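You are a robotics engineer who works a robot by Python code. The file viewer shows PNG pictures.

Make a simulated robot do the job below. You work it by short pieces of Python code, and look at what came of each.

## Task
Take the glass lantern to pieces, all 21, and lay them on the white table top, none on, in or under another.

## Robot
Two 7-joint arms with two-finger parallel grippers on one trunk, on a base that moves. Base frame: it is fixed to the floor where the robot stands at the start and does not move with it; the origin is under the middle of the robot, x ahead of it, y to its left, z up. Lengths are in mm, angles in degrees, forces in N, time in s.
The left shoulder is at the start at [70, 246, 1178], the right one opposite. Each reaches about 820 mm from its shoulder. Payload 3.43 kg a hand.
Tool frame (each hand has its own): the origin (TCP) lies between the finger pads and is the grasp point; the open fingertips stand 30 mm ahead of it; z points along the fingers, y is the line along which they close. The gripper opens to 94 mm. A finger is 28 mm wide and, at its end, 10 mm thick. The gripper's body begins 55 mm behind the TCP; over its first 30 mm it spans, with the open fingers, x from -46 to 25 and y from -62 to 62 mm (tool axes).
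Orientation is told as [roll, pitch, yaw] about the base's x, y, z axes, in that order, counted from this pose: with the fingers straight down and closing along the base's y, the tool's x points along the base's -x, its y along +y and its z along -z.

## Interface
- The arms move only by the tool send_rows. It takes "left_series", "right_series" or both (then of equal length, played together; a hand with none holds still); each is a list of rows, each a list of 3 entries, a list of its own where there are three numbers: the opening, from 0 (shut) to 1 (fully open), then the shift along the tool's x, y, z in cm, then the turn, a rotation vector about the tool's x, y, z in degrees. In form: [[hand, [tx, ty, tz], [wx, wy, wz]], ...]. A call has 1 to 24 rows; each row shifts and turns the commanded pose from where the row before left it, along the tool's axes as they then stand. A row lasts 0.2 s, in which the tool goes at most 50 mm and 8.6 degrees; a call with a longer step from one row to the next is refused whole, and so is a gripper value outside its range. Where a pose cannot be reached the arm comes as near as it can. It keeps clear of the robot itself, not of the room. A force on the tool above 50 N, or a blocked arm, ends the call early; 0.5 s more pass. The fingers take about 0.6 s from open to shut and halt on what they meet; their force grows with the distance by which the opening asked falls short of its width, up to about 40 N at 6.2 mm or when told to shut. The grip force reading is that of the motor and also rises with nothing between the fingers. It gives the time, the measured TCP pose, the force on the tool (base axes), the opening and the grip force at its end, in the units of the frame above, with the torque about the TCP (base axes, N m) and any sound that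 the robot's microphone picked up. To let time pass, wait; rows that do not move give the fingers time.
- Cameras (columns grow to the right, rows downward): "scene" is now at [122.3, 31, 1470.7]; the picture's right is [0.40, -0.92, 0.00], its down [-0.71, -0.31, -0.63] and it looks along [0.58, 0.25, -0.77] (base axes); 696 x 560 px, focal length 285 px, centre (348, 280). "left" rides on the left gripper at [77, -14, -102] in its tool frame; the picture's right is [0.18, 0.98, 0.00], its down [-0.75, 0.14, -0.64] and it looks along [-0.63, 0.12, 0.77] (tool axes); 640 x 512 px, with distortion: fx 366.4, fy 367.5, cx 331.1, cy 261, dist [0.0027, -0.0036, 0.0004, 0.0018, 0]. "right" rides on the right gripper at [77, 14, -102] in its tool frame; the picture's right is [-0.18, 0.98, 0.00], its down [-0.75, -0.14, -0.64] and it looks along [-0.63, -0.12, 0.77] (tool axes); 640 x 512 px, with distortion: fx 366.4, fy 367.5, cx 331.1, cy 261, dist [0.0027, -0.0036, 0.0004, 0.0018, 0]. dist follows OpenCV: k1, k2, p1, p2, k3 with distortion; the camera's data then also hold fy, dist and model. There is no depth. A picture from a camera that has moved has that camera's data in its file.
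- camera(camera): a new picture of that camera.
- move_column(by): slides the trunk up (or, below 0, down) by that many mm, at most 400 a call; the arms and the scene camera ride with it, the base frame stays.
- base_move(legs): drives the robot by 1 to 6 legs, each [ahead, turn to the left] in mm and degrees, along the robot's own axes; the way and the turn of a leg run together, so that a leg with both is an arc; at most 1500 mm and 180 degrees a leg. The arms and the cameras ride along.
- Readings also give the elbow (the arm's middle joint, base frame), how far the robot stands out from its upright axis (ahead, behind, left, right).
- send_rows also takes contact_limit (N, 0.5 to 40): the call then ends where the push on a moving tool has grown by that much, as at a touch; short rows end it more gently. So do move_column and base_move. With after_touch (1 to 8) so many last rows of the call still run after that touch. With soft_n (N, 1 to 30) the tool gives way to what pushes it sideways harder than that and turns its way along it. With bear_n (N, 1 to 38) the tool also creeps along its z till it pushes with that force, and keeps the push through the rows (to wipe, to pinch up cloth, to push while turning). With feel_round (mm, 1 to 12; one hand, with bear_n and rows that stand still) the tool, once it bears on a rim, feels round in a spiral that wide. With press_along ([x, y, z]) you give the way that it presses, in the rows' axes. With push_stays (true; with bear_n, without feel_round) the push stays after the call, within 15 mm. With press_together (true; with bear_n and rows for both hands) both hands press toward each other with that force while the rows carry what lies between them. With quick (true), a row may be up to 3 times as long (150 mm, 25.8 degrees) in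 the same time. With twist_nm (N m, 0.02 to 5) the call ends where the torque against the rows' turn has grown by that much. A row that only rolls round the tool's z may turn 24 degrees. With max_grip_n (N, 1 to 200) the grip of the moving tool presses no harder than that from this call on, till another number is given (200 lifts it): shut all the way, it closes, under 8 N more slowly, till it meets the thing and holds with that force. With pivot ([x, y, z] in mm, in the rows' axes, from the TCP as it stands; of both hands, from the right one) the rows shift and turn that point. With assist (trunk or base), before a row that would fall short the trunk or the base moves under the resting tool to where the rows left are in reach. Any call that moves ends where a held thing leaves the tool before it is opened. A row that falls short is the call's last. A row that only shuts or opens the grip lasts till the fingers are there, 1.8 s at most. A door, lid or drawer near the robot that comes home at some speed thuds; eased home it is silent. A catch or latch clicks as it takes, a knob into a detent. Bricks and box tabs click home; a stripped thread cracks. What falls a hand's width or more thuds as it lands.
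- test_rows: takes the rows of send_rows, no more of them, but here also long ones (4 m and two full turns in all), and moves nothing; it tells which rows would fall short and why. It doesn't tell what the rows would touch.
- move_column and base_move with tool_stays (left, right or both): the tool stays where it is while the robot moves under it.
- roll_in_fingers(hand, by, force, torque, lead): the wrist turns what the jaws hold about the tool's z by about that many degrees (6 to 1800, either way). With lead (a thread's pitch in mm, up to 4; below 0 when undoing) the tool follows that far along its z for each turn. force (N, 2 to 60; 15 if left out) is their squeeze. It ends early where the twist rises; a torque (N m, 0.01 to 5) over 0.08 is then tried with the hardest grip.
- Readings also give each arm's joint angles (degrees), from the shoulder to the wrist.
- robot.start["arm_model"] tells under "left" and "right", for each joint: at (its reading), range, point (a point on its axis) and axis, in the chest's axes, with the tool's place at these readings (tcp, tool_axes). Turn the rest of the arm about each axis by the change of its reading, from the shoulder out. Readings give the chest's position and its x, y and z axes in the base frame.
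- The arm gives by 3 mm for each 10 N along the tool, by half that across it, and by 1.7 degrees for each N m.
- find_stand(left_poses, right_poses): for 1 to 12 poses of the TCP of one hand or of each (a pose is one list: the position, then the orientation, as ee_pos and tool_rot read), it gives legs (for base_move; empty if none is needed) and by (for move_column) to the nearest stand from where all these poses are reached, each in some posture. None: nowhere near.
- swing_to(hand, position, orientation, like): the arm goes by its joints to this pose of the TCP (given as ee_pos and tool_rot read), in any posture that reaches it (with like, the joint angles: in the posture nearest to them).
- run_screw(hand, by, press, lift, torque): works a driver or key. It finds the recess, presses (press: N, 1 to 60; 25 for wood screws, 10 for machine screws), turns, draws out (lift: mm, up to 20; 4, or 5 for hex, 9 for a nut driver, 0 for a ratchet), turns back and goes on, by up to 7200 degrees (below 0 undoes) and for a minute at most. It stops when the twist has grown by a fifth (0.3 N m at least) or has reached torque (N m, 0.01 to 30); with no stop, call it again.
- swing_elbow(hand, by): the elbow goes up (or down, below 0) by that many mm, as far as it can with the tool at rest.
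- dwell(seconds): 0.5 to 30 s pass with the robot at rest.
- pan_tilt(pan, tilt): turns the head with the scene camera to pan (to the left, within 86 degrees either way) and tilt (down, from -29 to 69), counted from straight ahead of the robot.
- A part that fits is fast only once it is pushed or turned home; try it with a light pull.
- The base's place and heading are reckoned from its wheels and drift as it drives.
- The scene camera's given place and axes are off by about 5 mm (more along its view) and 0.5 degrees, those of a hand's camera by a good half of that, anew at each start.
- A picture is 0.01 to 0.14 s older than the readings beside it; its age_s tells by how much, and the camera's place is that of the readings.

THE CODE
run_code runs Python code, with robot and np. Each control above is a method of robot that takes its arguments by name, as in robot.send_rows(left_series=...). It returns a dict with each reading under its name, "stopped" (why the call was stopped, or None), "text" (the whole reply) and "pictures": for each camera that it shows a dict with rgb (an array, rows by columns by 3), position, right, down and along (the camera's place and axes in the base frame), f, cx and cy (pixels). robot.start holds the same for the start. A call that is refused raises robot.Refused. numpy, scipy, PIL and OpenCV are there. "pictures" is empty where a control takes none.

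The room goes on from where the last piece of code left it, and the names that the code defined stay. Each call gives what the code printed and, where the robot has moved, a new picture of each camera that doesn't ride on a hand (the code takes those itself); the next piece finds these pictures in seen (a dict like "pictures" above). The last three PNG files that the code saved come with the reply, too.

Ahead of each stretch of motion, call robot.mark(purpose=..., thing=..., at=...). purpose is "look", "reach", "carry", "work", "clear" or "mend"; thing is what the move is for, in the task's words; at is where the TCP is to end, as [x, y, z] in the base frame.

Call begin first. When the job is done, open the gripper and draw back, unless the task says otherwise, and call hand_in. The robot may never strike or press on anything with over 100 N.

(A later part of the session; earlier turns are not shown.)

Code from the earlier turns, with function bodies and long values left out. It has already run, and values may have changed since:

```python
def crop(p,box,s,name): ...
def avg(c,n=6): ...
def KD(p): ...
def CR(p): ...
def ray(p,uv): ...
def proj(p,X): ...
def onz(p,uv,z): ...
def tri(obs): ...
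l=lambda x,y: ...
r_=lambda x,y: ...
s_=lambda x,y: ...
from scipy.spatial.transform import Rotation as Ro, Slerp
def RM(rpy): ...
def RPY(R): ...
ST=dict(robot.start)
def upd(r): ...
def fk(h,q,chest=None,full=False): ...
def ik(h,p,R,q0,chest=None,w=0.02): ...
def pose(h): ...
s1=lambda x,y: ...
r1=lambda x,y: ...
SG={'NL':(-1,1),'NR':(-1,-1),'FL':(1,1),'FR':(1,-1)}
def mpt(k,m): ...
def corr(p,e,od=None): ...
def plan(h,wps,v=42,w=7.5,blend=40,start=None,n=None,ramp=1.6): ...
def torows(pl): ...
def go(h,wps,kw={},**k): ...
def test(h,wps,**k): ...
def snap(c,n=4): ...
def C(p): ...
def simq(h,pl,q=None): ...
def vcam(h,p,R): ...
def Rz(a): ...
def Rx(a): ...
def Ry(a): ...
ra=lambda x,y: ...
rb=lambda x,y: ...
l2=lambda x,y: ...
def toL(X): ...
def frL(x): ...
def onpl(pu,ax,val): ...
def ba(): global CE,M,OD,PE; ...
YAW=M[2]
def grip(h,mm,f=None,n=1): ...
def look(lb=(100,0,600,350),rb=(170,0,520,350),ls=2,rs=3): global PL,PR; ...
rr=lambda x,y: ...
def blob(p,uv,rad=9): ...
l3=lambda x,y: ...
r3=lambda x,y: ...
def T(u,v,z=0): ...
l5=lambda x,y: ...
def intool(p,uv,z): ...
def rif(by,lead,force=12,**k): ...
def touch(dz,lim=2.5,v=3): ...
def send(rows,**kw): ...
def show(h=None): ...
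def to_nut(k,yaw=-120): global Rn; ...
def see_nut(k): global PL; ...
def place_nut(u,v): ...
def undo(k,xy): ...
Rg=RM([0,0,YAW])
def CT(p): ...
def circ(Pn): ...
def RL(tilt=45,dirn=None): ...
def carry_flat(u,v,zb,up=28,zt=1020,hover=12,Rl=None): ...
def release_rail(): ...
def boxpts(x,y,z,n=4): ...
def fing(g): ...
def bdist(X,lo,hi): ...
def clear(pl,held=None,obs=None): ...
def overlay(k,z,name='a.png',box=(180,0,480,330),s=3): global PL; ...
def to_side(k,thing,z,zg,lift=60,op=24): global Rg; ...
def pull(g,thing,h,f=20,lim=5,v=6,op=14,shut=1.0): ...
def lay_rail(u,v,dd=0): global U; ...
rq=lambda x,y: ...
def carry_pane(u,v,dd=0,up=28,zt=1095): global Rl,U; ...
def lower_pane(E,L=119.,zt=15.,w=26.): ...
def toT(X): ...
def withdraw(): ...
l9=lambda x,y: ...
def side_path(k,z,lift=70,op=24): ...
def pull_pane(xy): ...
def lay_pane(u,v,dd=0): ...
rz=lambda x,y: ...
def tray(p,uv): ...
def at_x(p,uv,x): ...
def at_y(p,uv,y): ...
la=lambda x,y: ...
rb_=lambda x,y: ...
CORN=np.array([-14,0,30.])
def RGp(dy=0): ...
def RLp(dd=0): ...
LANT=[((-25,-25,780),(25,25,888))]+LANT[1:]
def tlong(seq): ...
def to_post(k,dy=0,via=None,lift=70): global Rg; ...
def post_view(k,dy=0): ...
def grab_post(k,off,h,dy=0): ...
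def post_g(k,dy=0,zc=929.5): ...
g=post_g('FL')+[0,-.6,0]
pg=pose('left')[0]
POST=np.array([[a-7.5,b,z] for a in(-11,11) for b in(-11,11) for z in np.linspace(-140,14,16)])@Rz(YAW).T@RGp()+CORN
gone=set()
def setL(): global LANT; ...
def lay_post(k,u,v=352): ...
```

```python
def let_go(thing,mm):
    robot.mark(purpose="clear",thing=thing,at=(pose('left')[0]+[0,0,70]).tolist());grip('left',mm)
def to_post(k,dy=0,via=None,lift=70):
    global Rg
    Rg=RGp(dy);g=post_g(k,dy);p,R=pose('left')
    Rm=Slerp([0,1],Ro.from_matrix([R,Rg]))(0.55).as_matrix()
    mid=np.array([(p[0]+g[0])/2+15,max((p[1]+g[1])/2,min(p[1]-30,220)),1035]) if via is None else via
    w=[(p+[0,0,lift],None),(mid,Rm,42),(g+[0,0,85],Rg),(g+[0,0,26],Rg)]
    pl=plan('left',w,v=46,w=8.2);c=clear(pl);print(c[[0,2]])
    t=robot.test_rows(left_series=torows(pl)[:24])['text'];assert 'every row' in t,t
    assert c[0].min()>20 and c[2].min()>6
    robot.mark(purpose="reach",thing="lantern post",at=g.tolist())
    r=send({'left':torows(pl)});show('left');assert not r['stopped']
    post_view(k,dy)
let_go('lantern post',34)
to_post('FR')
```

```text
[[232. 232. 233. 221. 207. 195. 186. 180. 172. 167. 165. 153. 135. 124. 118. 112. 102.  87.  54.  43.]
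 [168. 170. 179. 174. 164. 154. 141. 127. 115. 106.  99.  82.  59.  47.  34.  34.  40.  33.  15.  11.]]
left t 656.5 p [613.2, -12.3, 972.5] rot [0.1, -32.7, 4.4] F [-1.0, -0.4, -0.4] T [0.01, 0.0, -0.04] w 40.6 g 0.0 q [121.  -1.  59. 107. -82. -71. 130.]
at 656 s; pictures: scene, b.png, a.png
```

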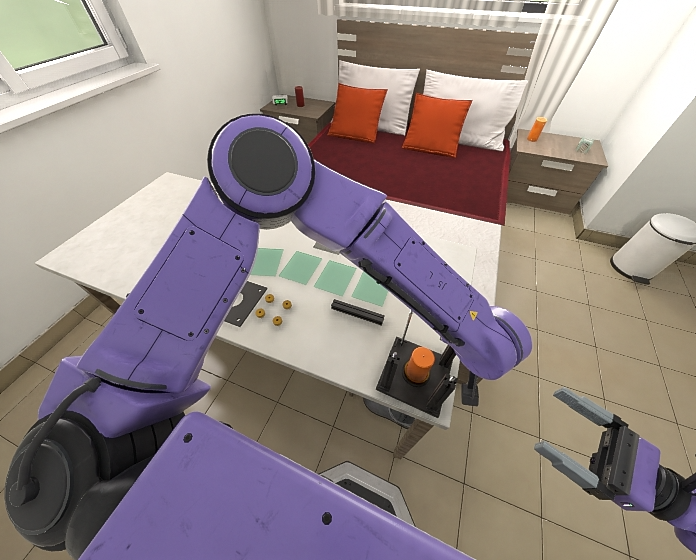

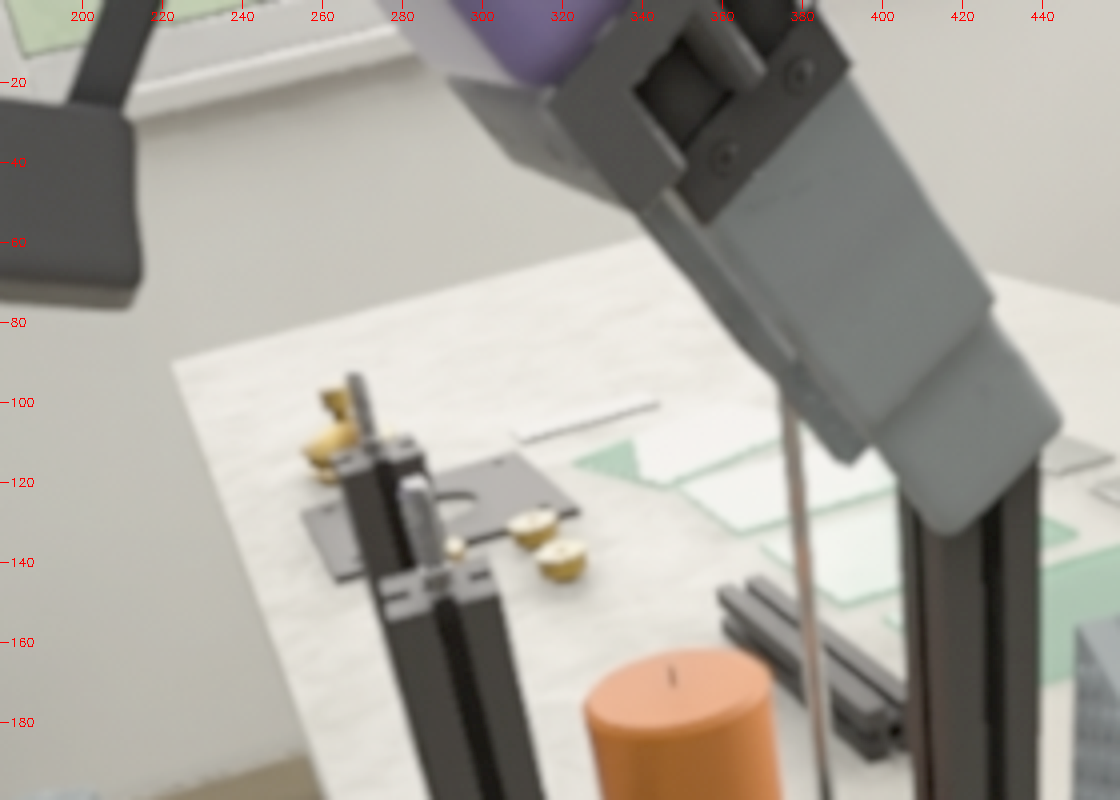

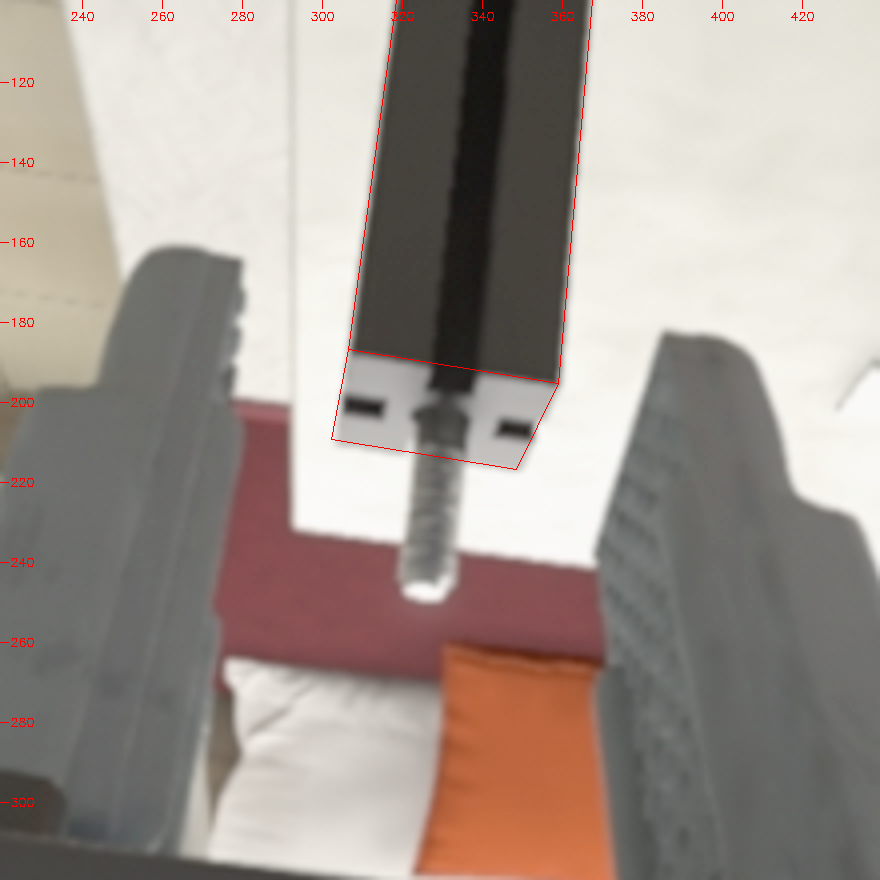

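```python
def grab_post(k,off=(0,0),dy=0):
    g=post_g(k,dy)+Rz(YAW)@[off[0],off[1],0]
    go('left',[(g+[0,0,3],Rg,35)],v=14);show('left')
    go('left',[(g+[0,0,.5],Rg,29)],v=14);show('left')
    grip('left',0,200);show('left')
    assert 19<ST['left_width']<23
    pg=pose('left')[0]
    robot.mark(purpose="carry",thing="lantern post",at=(pg+[0,0,180]).tolist())
    r=go('left',[(pg+[0,0,180],None)],kw=dict(contact_limit=4.5),v=9);show('left')
    look(lb=(220,0,440,320),ls=3,rb=(240,0,460,320),rs=3)
    return pg
pg=grab_post('FR')
```

```text
left t 657.9 p [618.1, -7.9, 950.5] rot [-0.1, -33.3, 4.5] F [0.4, -1.3, -0.1] T [-0.03, 0.0, 0.0] w 34.3 g 0.0 q [119.  -2.  56. 106. -86. -69. 132.] 
left t 658.7 p [616.0, -10.1, 946.4] rot [0.5, -32.9, 4.3] F [-0.6, 0.7, -0.3] T [-0.01, -0.02, -0.04] w 28.6 g 0.1 q [119.  -3.  56. 106. -86. -69. 132.] 
left t 659.3 p [616.0, -10.4, 946.4] rot [0.4, -32.9, 4.8] F [0.5, 0.6, 1.0] T [-0.01, 0.02, -0.01] w 21.5 g 40.4 q [119.  -3.  56. 106. -86. -69. 132.] 
left t 667.0 p [617.7, -8.0, 1126.1] rot [0.0, -32.8, 5.0] F [-0.7, -1.2, -1.9] T [-0.26, 0.05, -0.05] w 21.5 g 39.3 q [134.   7.  70. 104. -59. -82. 116.]
at 667 s; pictures: scene, a.png, b.png
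```

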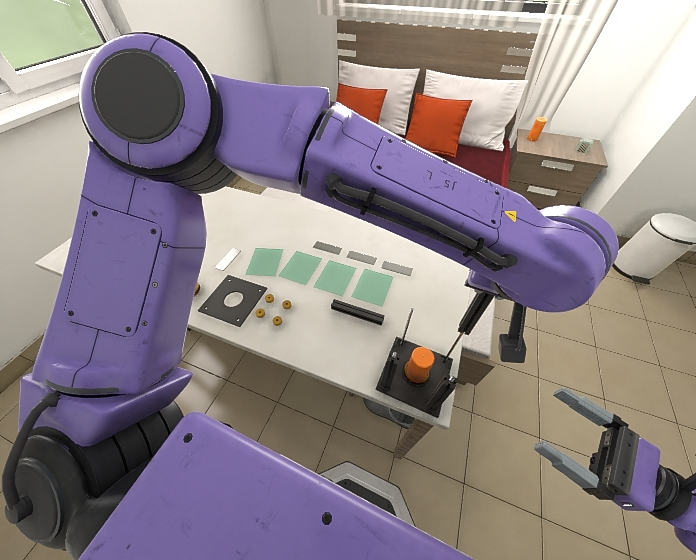

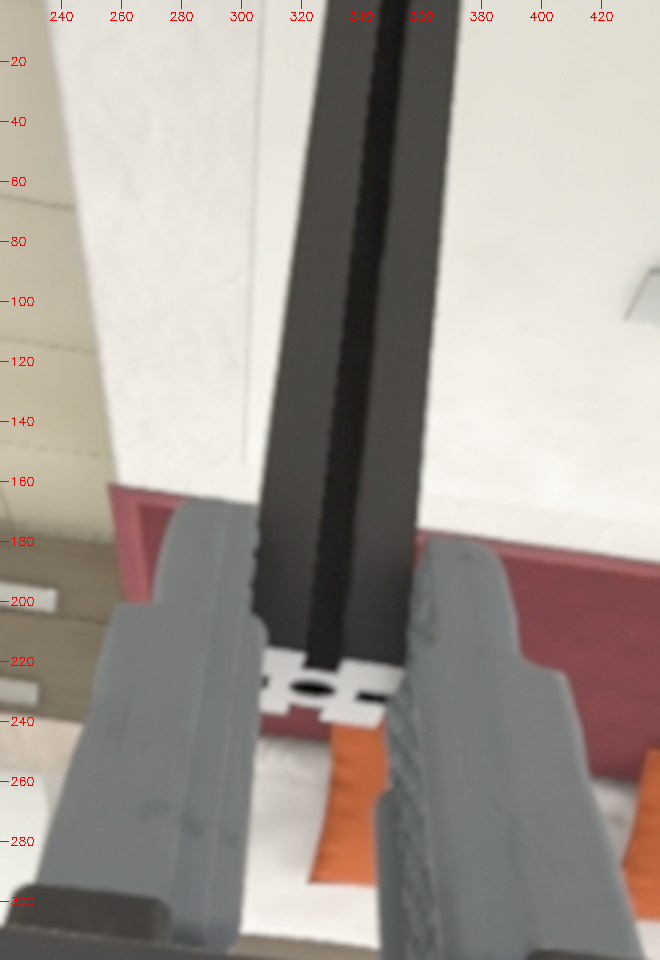

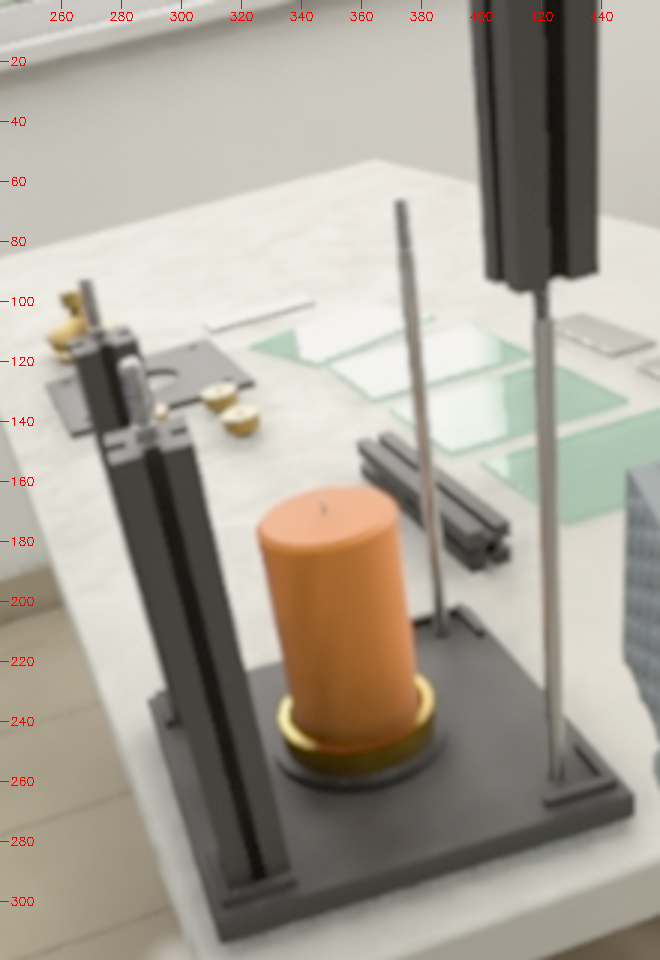

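```python
tp,tR=pose('left');cL=toL(tp+tR@CORN);print('corner',cL,'other',toL(tp+tR@[14,0,30]))
def onplT(p,uv,ax,val):
    o,d=ray(CT(p),uv);o=toL(o);d=Rz(-M[2])@d;return o+d*(val-o[ax])/d[ax]
lb_=lambda x,y:(220+x/3-.5,y/3-.5)
print([onplT(PL,lb_(*u),0,x) for u,x in [((312,688),56),((270,648),45),((400,667),45),((380,726),67)]])
print([onpl(rz(*u),1,y) for u,y in [((507,292),-65),((598,272),-65),((598,3),-65),((487,280),-43),((470,3),-43)]])
r=robot.camera(camera='left');print(ST['text'])
```

```text
corner [  63.8  -52.8 1108.5] other [  40.2  -53.  1093.3]
[array([  56. ,  -52.4, 1111.3]), array([  45. ,  -59.5, 1111.3]), array([  45. ,  -42.3, 1111. ]), array([  67. ,  -40.4, 1111.1])]
[array([ 41.6, -65. , 960.2]), array([ 66.2, -65. , 959.2]), array([  66.2,  -65. , 1015.7]), array([ 45.4, -43. , 958.2]), array([  45.2,  -43. , 1019.8])]
clock: 667.0
left_ee_pos: [617.7, -8.0, 1126.1]
left_tool_rot: [0.0, -32.8, 5.0]
left_wrist_force: [-0.7, -1.2, -1.9]
left_torque: [-0.26, 0.05, -0.05]
left_width: 21.5
left_grip_force: 39.3
left_joint angles: [134.3, 7.4, 70.5, 104.3, -59.4, -82.0, 116.4]
left_elbow: [411.7, 291.7, 1374.0]
right_ee_pos: [531.7, -199.5, 967.4]
right_tool_rot: [179.3, 87.9, 79.3]
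right_wrist_force: [0.8, 0.3, -0.4]
right_torque: [-0.01, -0.05, 0.01]
right_width: 94.2
right_grip_force: 0.0
right_joint angles: [124.1, 110.6, 22.4, 120.5, 152.3, 65.1, -137.5]
right_elbow: [221.8, -509.2, 1102.6]
left joints allow a turn about the tool's z of: [310.0, -90.0]
trunk travel left (down, up): [-758.0, 82.0]
robot x, y, heading: [156.4, 8.8, 5.9]
stands out: [484.0, 272.0, 319.0, 595.0]
chest position: [157.9, 7.3, 1178.1]
chest axes: [[0.9945, 0.1044, -0.0001], [-0.1044, 0.9945, 0.0007], [0.0002, -0.0007, 1.0]]
head pan, tilt: [23.3, 50.8]
at 667 s; pictures: none, as the robot has not moved
```

```python
def post_top(p):
    a=p['rgb'].astype(float).mean(2);out=[]
    for y in range(170,290):
        x=int(round(345-(y-220)*.1));out.append(a[y,x-2:x+3].mean())
    d=np.diff(out);i=int(np.argmax(d));j=np.arange(max(i-2,0),i+3);return round(170.5+(d[j]*j).sum()/d[j].sum(),1)
print(post_top(PL))
p=pose('left')[0]
r=go('left',[(p+[0,-1.5,16],None)],kw=dict(contact_limit=4.5),v=7);show('left')
look(lb=(220,0,440,320),ls=3,rb=(240,0,460,320),rs=3);print(post_top(PL))
```

```text
234.8
left t 668.4 p [618.4, -9.5, 1143.4] rot [0.5, -32.9, 4.8] F [0.1, -1.2, -1.5] T [-0.02, 0.05, 0.0] w 21.5 g 40.7 q [135.   7.  72. 102. -57. -85. 116.] 
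234.8
at 668 s; pictures: scene, a.png, b.png
```

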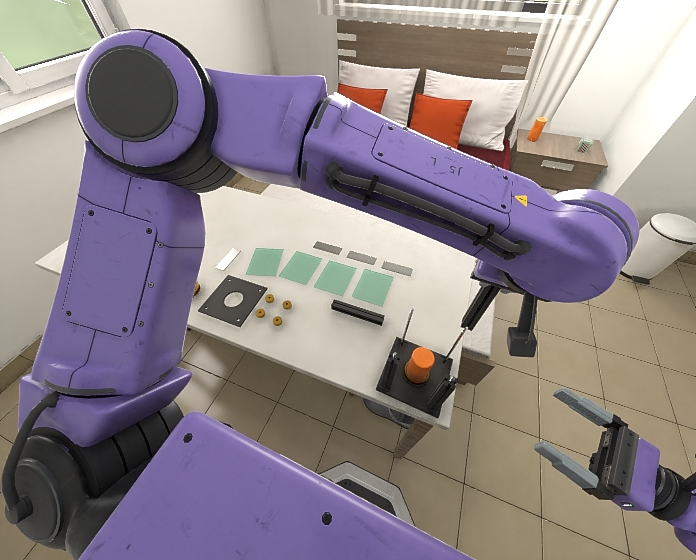

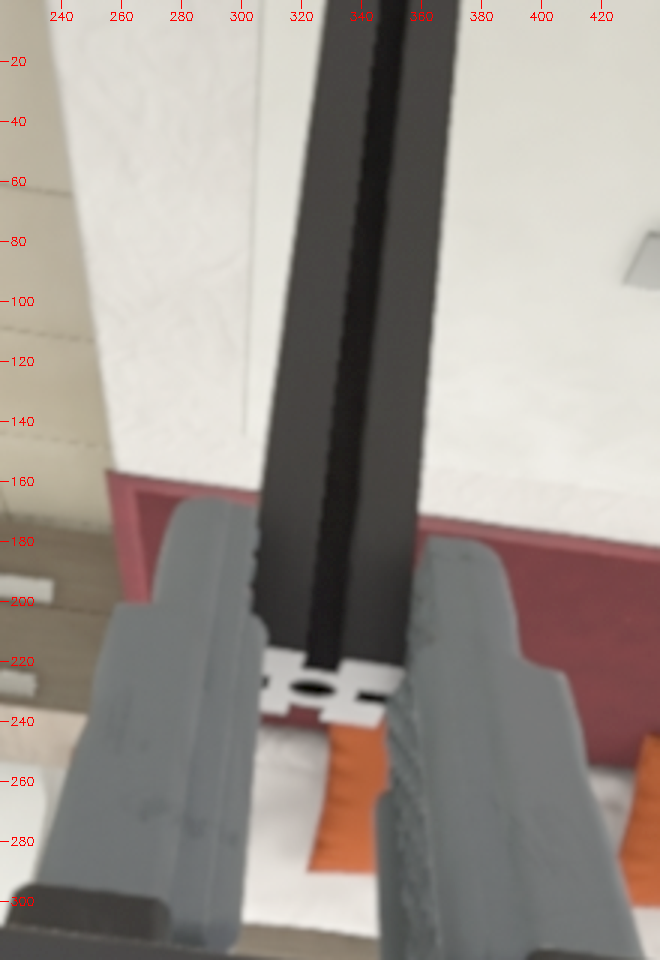

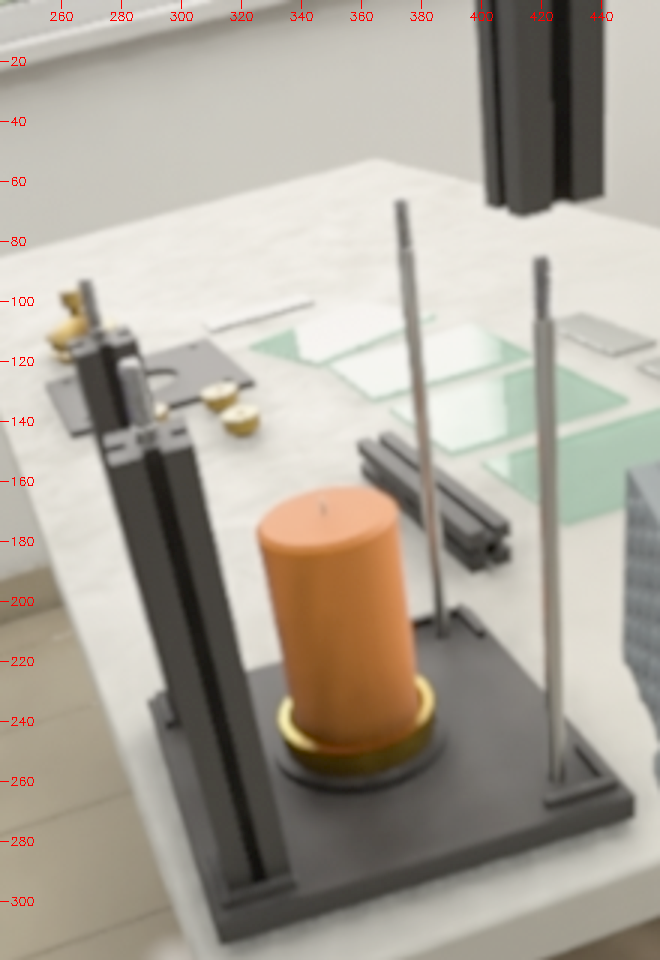

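```python
def mkpost(L): return np.array([[a-7.5,b,z] for a in(-11,11) for b in(-11,11) for z in np.linspace(-L,154-L,16)])@Rz(YAW).T@RGp()+CORN, np.array([-7.5,0,-L])@Rz(YAW).T@RGp()+CORN
def post_path(u,L,vf=211):
    POST,foot=mkpost(L);p,R=pose('left');Rl=RLp();sl=Slerp([0,1],Ro.from_matrix([R,Rl]));S=lambda k:sl(k).as_matrix()
    f0=p+R@foot;d=T(u,vf,11+13)-Rl@foot
    w=[(p+[0,0,max(4,992-f0[2])],None),(T(u-10,280,208)-S(.1)@foot,S(.1)),(T(u-5,265,60)-S(.45)@foot,S(.45)),(T(u,vf+3,55)-Rl@foot,Rl),(d,None)]
    pl=plan('left',w,w=8,v=38);c=clear(pl,POST);print(c[[0,1,4,5]])
    t=robot.test_rows(left_series=torows(pl[::2]+[pl[-1]]))['text'];print(len(pl),t)
    assert 'every row' in t and c[0].min()>25 and c[4][2:].min()>14
    return pl,d,Rl
def lay_post(k,u,L=140):
    gone.add(k);setL()
    assert 19<ST['left_width']<23 and not ST['stopped']
    pl,d,Rl=post_path(u,L)
    robot.mark(purpose="carry",thing="lantern post",at=(d-[0,0,13]).tolist())
    r=send({'left':torows(pl)});show('left');assert not r['stopped']
    r=go('left',[(d-[0,0,19],Rl)],v=2.5,kw=dict(contact_limit=3));show('left')
    tp,tR=pose('left');print('corner',toT(tp+tR@CORN))
    look(lb=(160,0,500,320),ls=3,rb=(240,60,460,250),rs=4)
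lay_post('FR',155,151)
```

```text
[[197. 208. 215. 219. 218. 221. 225. 233. 237. 224. 210. 199. 191. 188. 186. 188. 192. 197. 205. 214. 224. 236. 239. 237.]
 [374. 386. 393. 395. 397. 399. 401. 402. 396. 365. 331. 298. 265. 229. 202. 182. 162. 144. 126. 109.  92.  76.  48.  36.]
 [ 14.  24.  34.  38.  26.  29.  54.  86. 110. 112. 109. 106. 103.  99.  91.  81.  73.  66.  61.  57.  55.  53.  43.  41.]
 [194. 206. 210. 209. 208. 207. 207. 206. 193. 163. 133. 105.  78.  57.  46.  43.  42.  42.  43.  43.  44.  44.  25.  13.]]
24 every row is in reach
left t 673.4 p [600.9, 326.4, 821.2] rot [0.1, 57.2, 97.3] F [0.4, -0.3, -1.3] T [0.16, 0.01, -0.01] w 21.5 g 40.0 q [ 82.  63.  57.  82.   4. -64.  78.] 
>> ["stopped in row 8 (left hand): the force on the tool changed by as much as was asked; the commanded pose now lies on the row's line, as far along as th"]
left t 675.6 p [600.9, 332.3, 808.6] rot [0.0, 57.2, 97.6] F [-0.3, 0.0, -0.1] T [0.06, 0.03, 0.02] w 21.5 g 40.0 q [ 80.  62.  57.  80.   5. -64.  76.] STOP
corner [155.4 364.3   0.1]
at 676 s; pictures: scene, a.png, b.png
```

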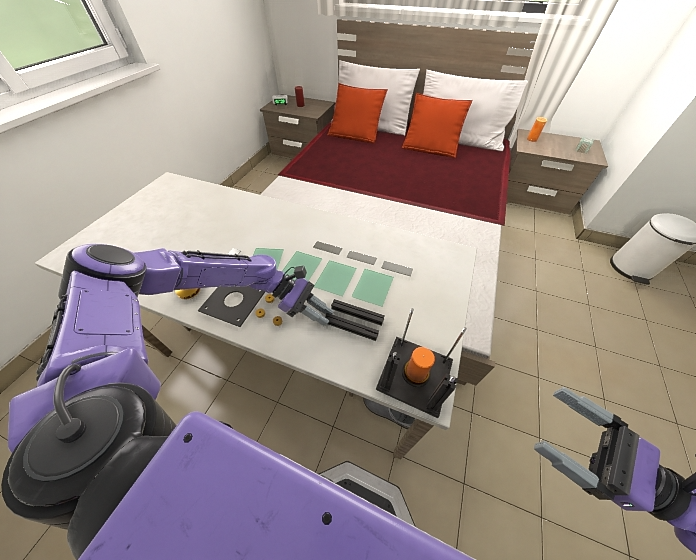

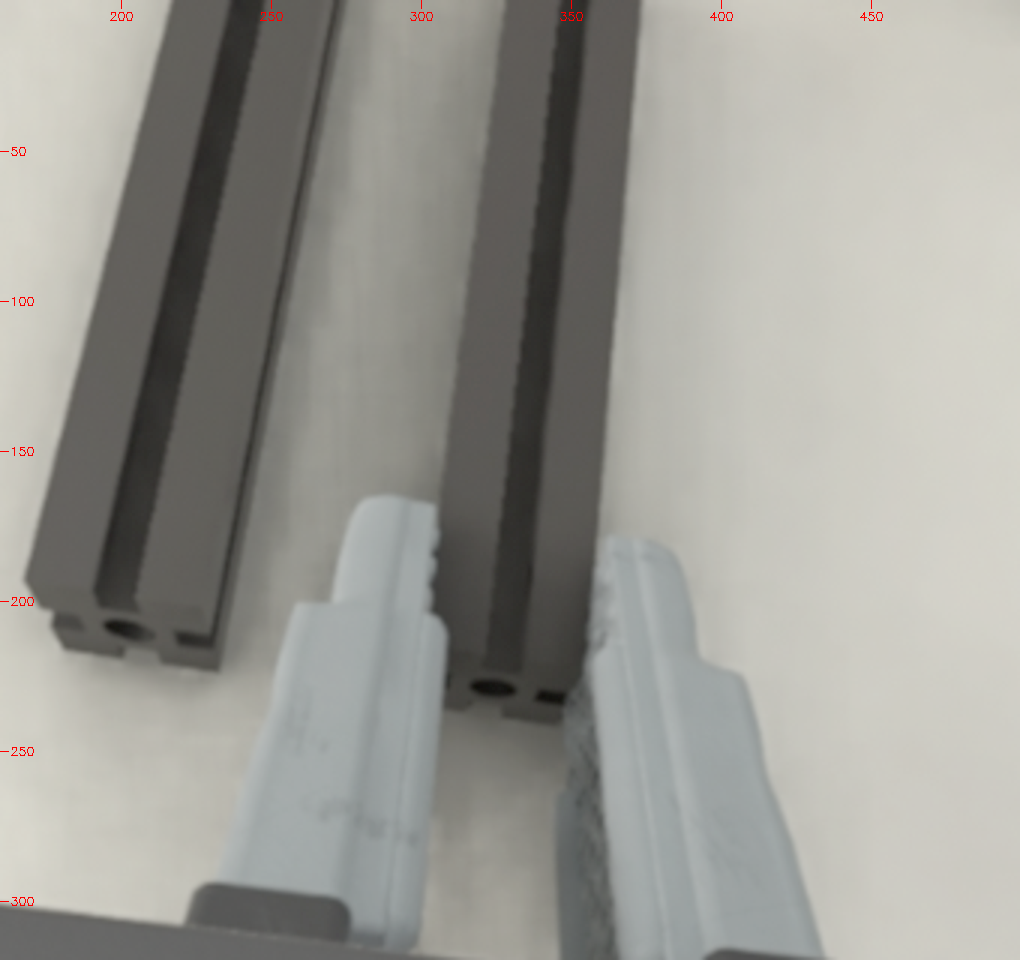

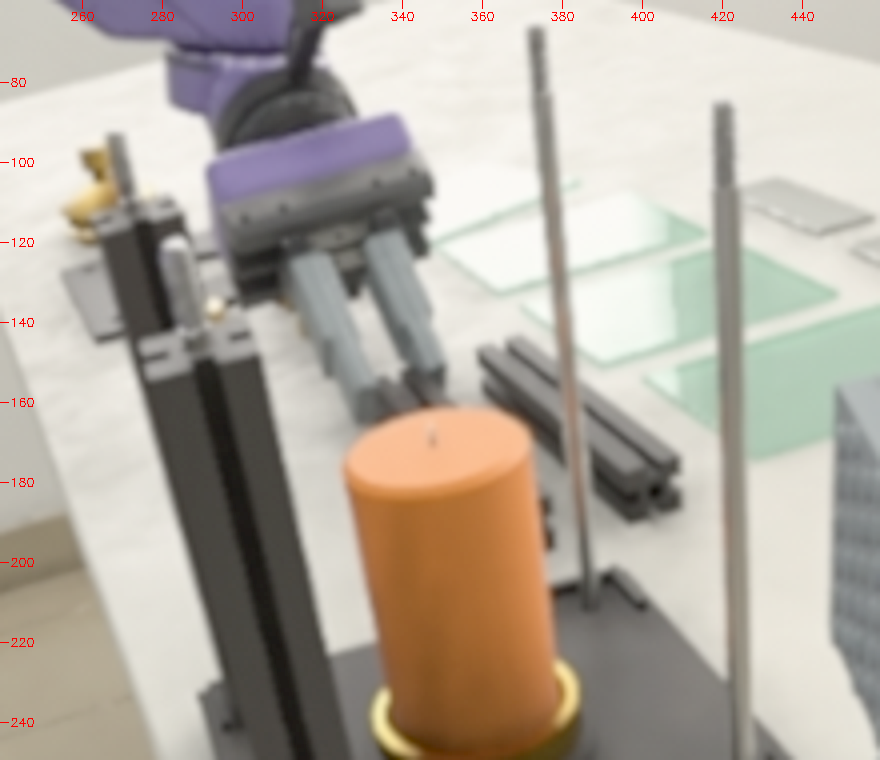

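```python
let_go('lantern post',34)
to_post('NR')
```

```text
[[238. 238. 240. 228. 211. 199. 185. 173. 166. 164. 166. 159. 137. 123. 114. 113. 115. 115.  86.  75.]
 [177. 178. 186. 181. 166. 152. 138. 125. 113. 105. 100.  89.  71.  52.  35.  33.  40.  32.  15.  11.]]
left t 680.5 p [506.8, -20.0, 973.4] rot [0.3, -33.2, 4.7] F [-0.7, -0.3, 0.0] T [0.0, 0.0, -0.01] w 40.8 g 0.0 q [130.  -7.  64. 122. -78. -74. 149.]
at 680 s; pictures: scene, b.png, a.png
```

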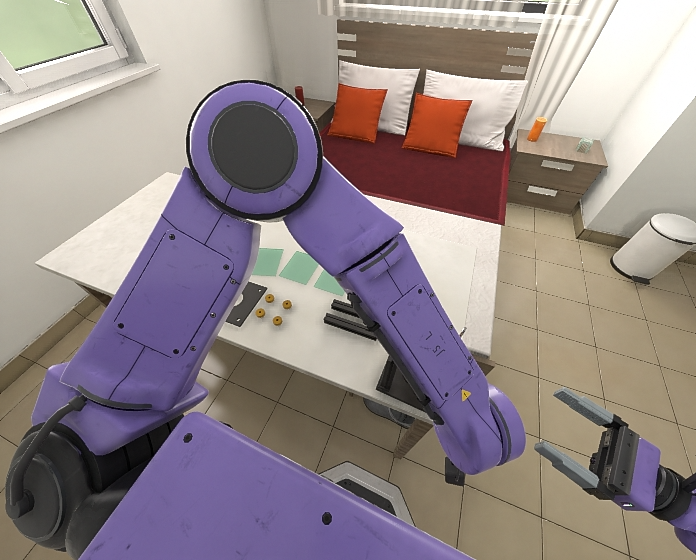

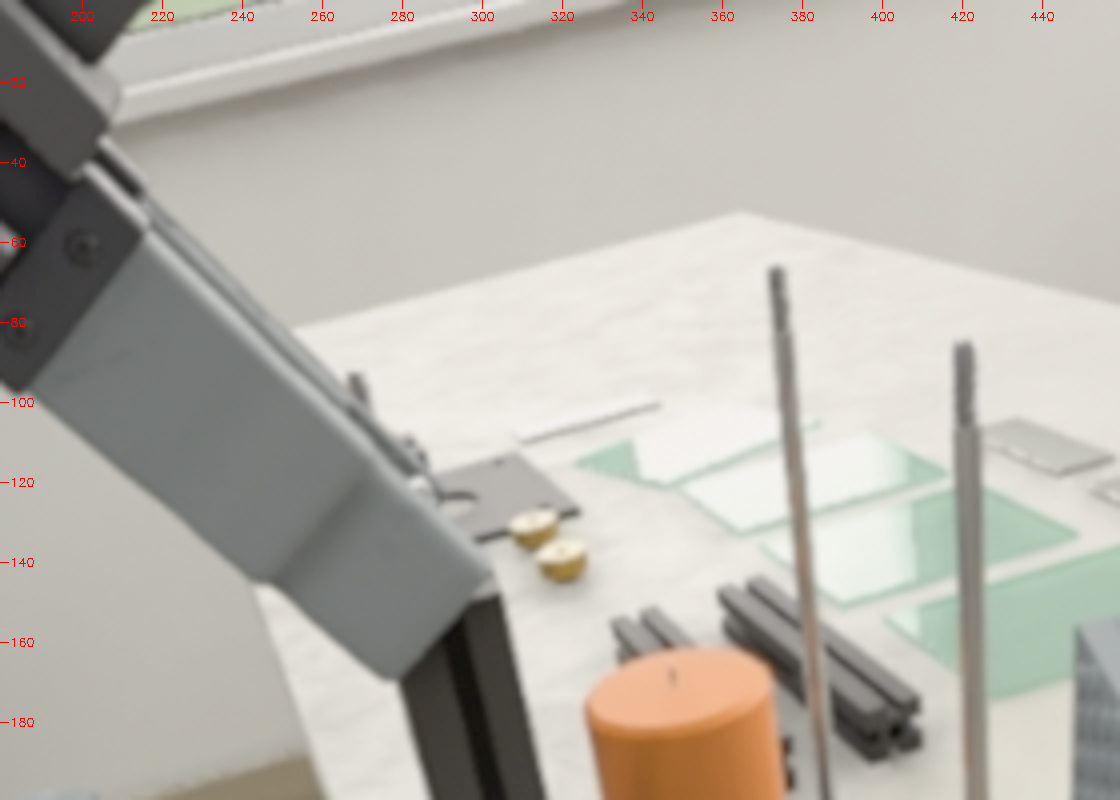

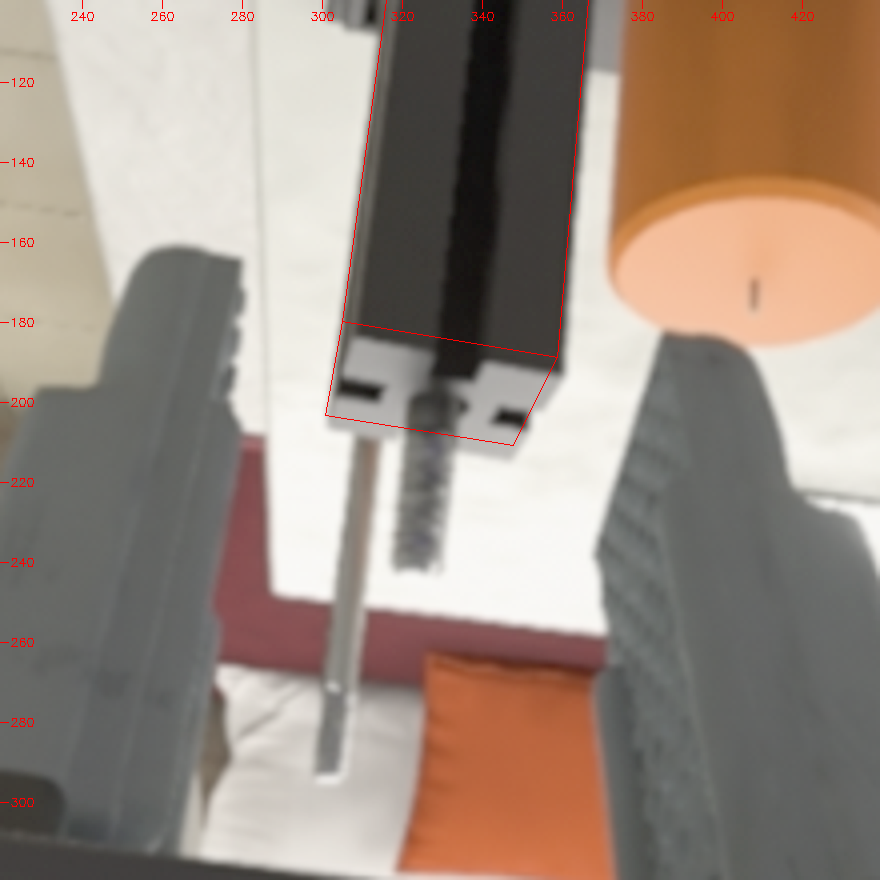

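```python
def post_top(p):
    a=p['rgb'].astype(float).mean(2);o=np.array([a[y,int(round(343-(y-220)*.12))-2:int(round(343-(y-220)*.12))+3].mean() for y in range(170,290)])
    d=o[3:]-o[:-3];i=np.where(d>35)[0];return 172+int(i[0]) if len(i) else -1
def grab_post(k,off=(0,0,0),dy=0):
    g=post_g(k,dy)+Rz(YAW)@np.array(off,float)
    go('left',[(g+[0,0,3],Rg,35)],v=14)
    go('left',[(g,Rg,29)],v=14);show('left')
    grip('left',0,200);show('left')
    assert 19<ST['left_width']<23
    pg=pose('left')[0];t0=post_top(snap('left',2));print('top',t0)
    robot.mark(purpose="carry",thing="lantern post",at=(pg+[0,0,180]).tolist())
    for h in (60,120,181):
        p=pose('left')[0];F=np.array(ST['left_wrist_force']);c=np.where(np.abs(F[:2])>1.2,np.clip(F[:2]*.3,-1.2,1.2),0)
        r=go('left',[([p[0]+c[0],p[1]+c[1],pg[2]+h],None)],kw=dict(contact_limit=4.5),v=5,ramp=.8);show('left')
        t=post_top(snap('left',2));print('top',t)
        if r['stopped'] or abs(t-t0)>8: break
    look(lb=(220,0,440,320),ls=3,rb=(200,0,460,320),rs=3)
    return pg
pg=grab_post('NR',(0,0,1))
```

```text
left t 682.6 p [507.3, -19.3, 947.2] rot [0.2, -32.6, 4.8] F [0.4, -0.6, 0.1] T [-0.02, 0.0, 0.03] w 28.5 g 0.1 q [128.  -9.  61. 122. -83. -73. 152.] 
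left t 683.2 p [506.4, -19.2, 948.9] rot [0.3, -32.6, 4.7] F [0.4, 1.1, 1.3] T [0.02, -0.03, 0.0] w 21.7 g 40.1 q [128.  -9.  61. 121. -82. -73. 152.] 
top 247
left t 686.4 p [505.9, -18.3, 1007.7] rot [0.1, -32.9, 4.7] F [0.8, -0.2, -2.2] T [-0.09, -0.02, -0.02] w 21.6 g 39.1 q [134.  -3.  67. 123. -73. -75. 145.] 
top 247
left t 689.7 p [505.8, -18.2, 1067.9] rot [0.2, -33.0, 4.7] F [0.4, -0.8, -1.8] T [-0.08, -0.03, -0.01] w 21.6 g 40.3 q [138.   3.  73. 123. -62. -81. 138.] 
top 247
left t 692.9 p [507.9, -19.4, 1132.3] rot [0.4, -32.9, 4.6] F [-0.1, -0.1, -0.6] T [-0.02, 0.01, -0.01] w 21.6 g 39.8 q [143.   7.  78. 119. -52. -86. 132.] 
top 247
at 693 s; pictures: scene, a.png, b.png
```

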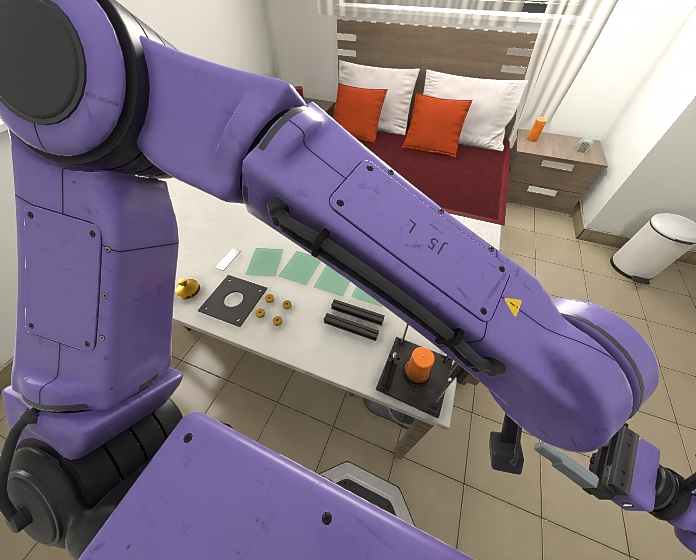

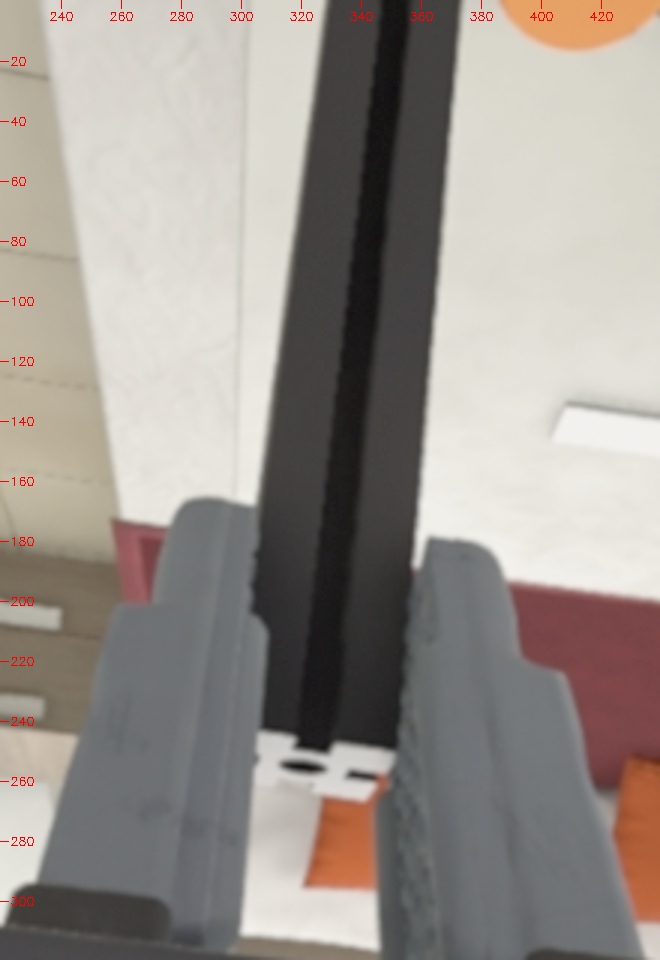

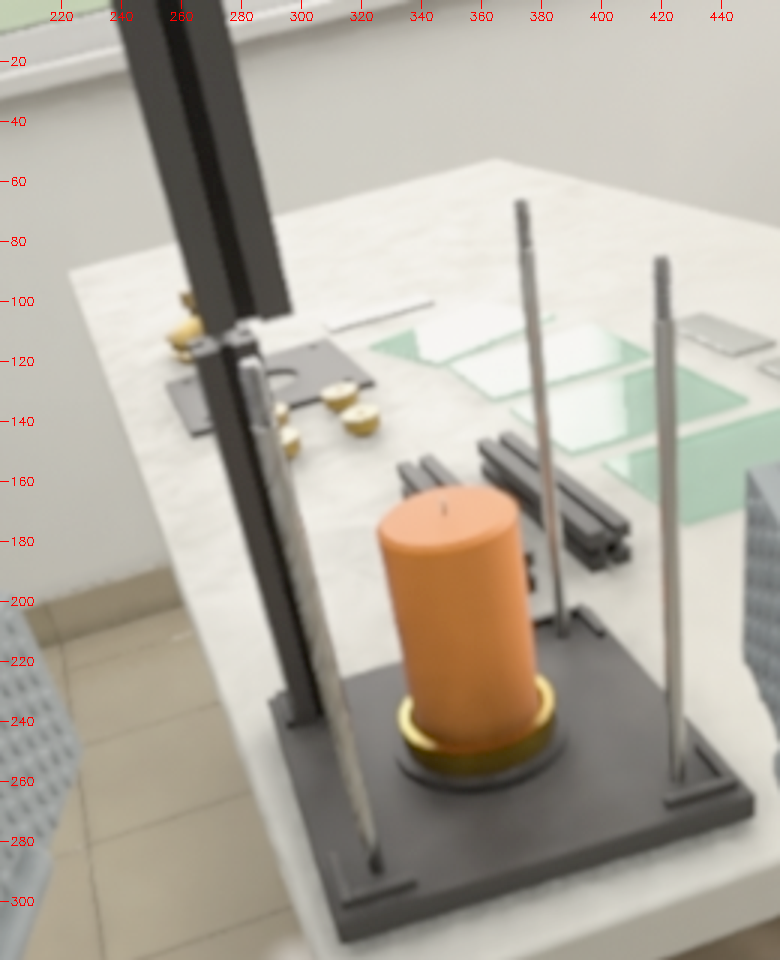

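```python
def post_path(u,L,vf=211,uv=135,k1=.3):
    POST,foot=mkpost(L);p,R=pose('left');Rl=RLp();sl=Slerp([0,1],Ro.from_matrix([R,Rl]));S=lambda k:sl(k).as_matrix()
    f0=p+R@foot;d=T(u,vf,11+13)-Rl@foot
    w=[(p+[0,0,max(4,992-f0[2])],None),(T(uv,255,208)-S(k1)@foot,S(k1)),(T(u,vf+8,70)-Rl@foot,Rl),(d,None)]
    pl=plan('left',w,w=8,v=40);c=clear(pl,POST);print(c[[0,1,4,5]])
    t=robot.test_rows(left_series=torows(pl)[:24])['text'];print(len(pl),t)
    assert 'every row' in t and c[0].min()>25 and c[4][2:].min()>14
    return pl,d,Rl
lay_post('NR',106,140)
```

```text
[[213. 224. 224. 218. 218. 221. 229. 240. 249. 250. 238. 227. 218. 212. 209. 210. 215. 220. 226. 231. 223. 219.]
 [363. 375. 384. 389. 393. 392. 390. 388. 386. 371. 345. 314. 283. 254. 225. 197. 170. 142. 115.  83.  48.  36.]
 [ 15.  25.  30.  48.  30.  34.  48.  57.  78.  91.  86.  82.  73.  68.  62.  58.  56.  57.  60.  61.  42.  39.]
 [194. 206. 208. 205. 203. 201. 200. 200. 199. 189. 171. 155. 141. 128. 117. 107.  96.  86.  75.  57.  25.  13.]]
22 every row is in reach
left t 697.6 p [552.9, 313.1, 820.9] rot [0.1, 56.8, 97.7] F [0.5, 0.0, -0.5] T [0.09, 0.0, -0.01] w 21.6 g 39.9 q [ 86.  70.  51.  95.  -1. -56.  76.] 
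>> ["stopped in row 8 (left hand): the force on the tool changed by as much as was asked; the commanded pose now lies on the row's line, as far along as th"]
left t 699.6 p [554.0, 312.4, 811.4] rot [-0.1, 57.5, 97.5] F [1.1, -0.6, 0.0] T [-0.04, 0.05, 0.01] w 21.6 g 40.0 q [ 84.  68.  51.  93.   1. -56.  73.] STOP
corner [106.3 350.7   3. ]
at 700 s; pictures: scene, a.png, b.png
```

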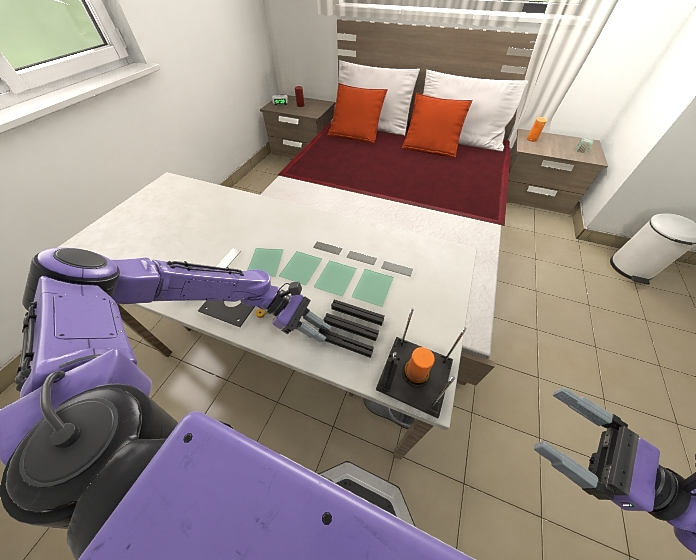

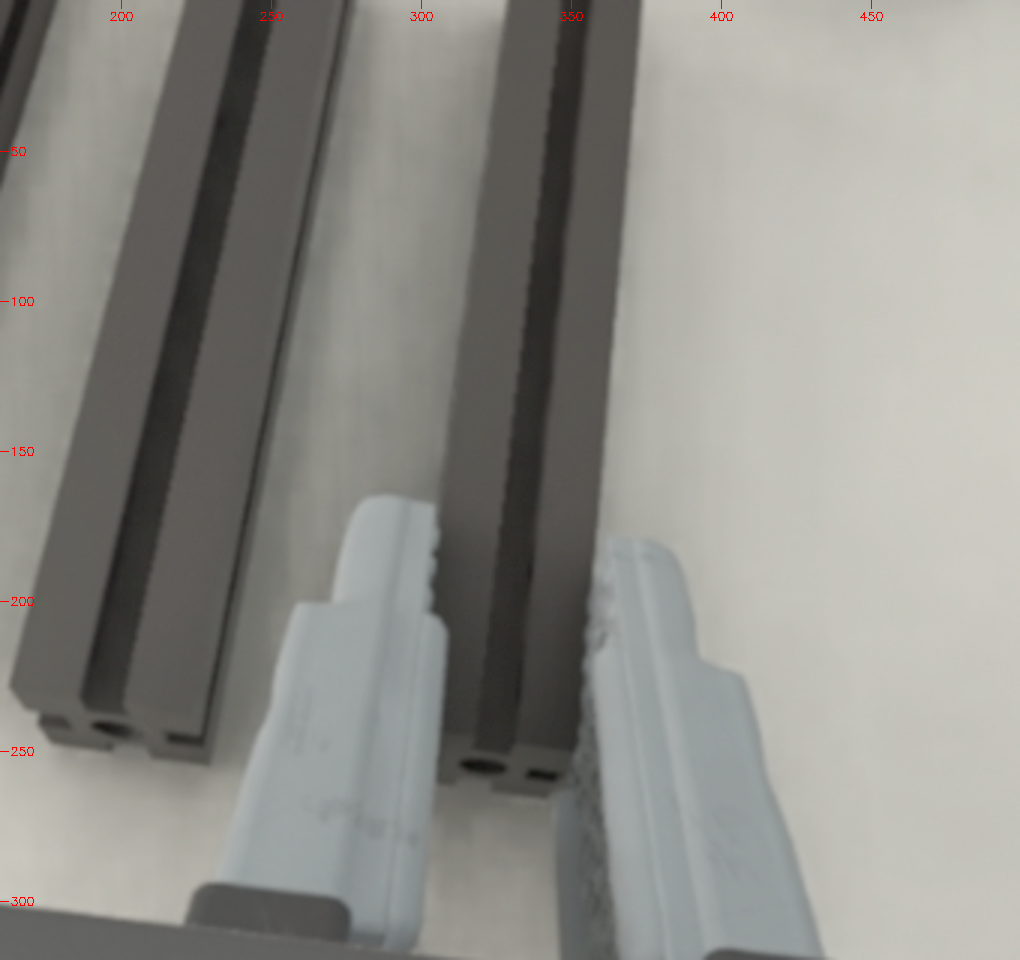

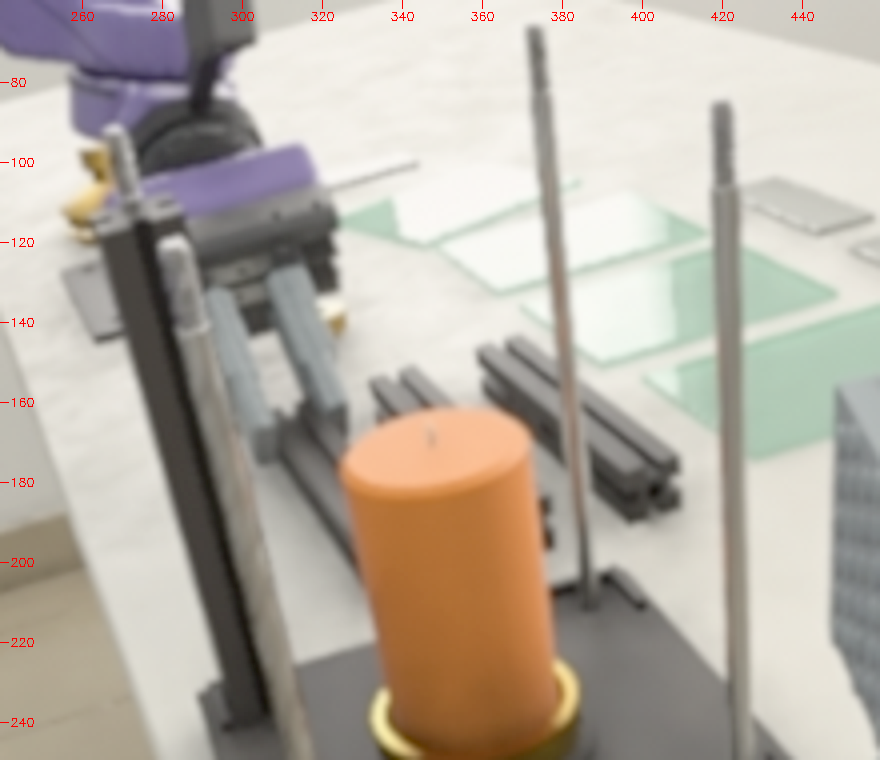

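```python
p,R=pose('left');g=post_g('NL');Rm=Slerp([0,1],Ro.from_matrix([R,RGp()]))(0.55).as_matrix();d=T(57,351,3)-RLp()@CORN
via=np.array([545,190,1035.])
tlong([(p+[0,0,70],R),(via,Rm),(g+[0,0,85],RGp()),(g,RGp()),(g+[0,0,60],RGp()),(g+[0,0,120],RGp()),(g+[0,0,200],RGp()),([550,200,1140],Rm),(d+[0,0,70],RLp()),(d,RLp())])
print(simq('left',plan('left',[(p+[0,0,70],R),(via,Rm),(g+[0,0,85],RGp()),(g,RGp())]))[::3])
```

```text
every row is in reach
[[  84.1   68.2   51.5   92.6    1.3  -56.2   72.9    0.   299.   531.  1146.9]
 [  99.7   77.3   50.5  106.1  -15.2  -58.2   90.8    0.   259.   544.1 1174.5]
 [ 111.2   76.4   51.7  118.5  -37.8  -59.2  104.1    0.   262.   543.1 1194.2]
 [ 120.6   69.7   54.5  127.1  -50.6  -64.5  114.6    0.   286.7  532.8 1226.4]
 [ 127.8   58.6   58.1  132.8  -58.2  -69.6  121.7    0.   320.8  506.9 1272.1]
 [ 130.9   44.9   60.1  138.9  -70.1  -72.3  129.7    0.   358.3  462.7 1313.7]
 [ 133.9   27.2   62.9  141.8  -77.5  -78.3  138.4    0.   391.2  388.6 1355.9]
 [ 123.1   15.2   54.3  140.   -96.7  -79.6  152.2    0.   442.3  337.2 1320. ]]
at 700 s; pictures: scene
```

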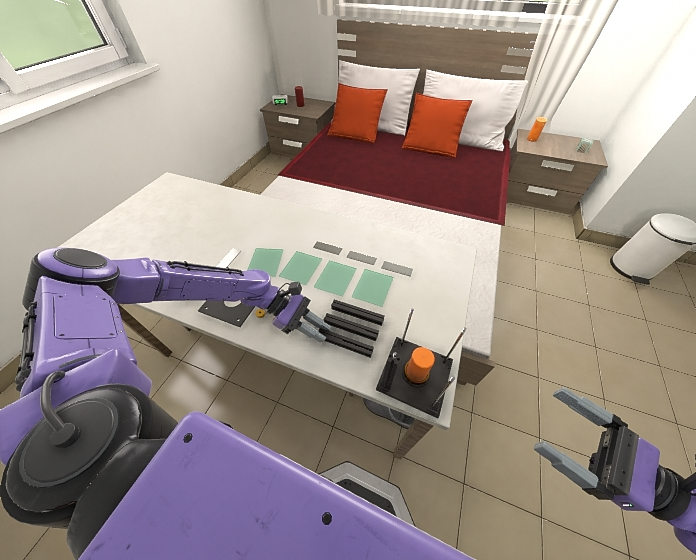

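```python
let_go('lantern post',34)
GT=30
to_post('NL',via=via)
```

```text
[[220. 221. 226. 216. 200. 183. 167. 156. 152. 154. 155. 150. 140. 132. 126. 123. 123. 119.  86.  75.]
 [163. 164. 171. 160. 148. 137. 122. 108.  98.  92.  86.  77.  65.  54.  46.  42.  40.  36.  16.  11.]]
left t 704.6 p [497.7, 88.2, 975.5] rot [0.0, -29.9, 4.6] F [-0.7, -0.2, -0.3] T [0.03, 0.01, -0.02] w 40.4 g 0.1 q [130.  17.  57. 140. -88. -74. 144.]
at 705 s; pictures: scene, b.png, a.png
```

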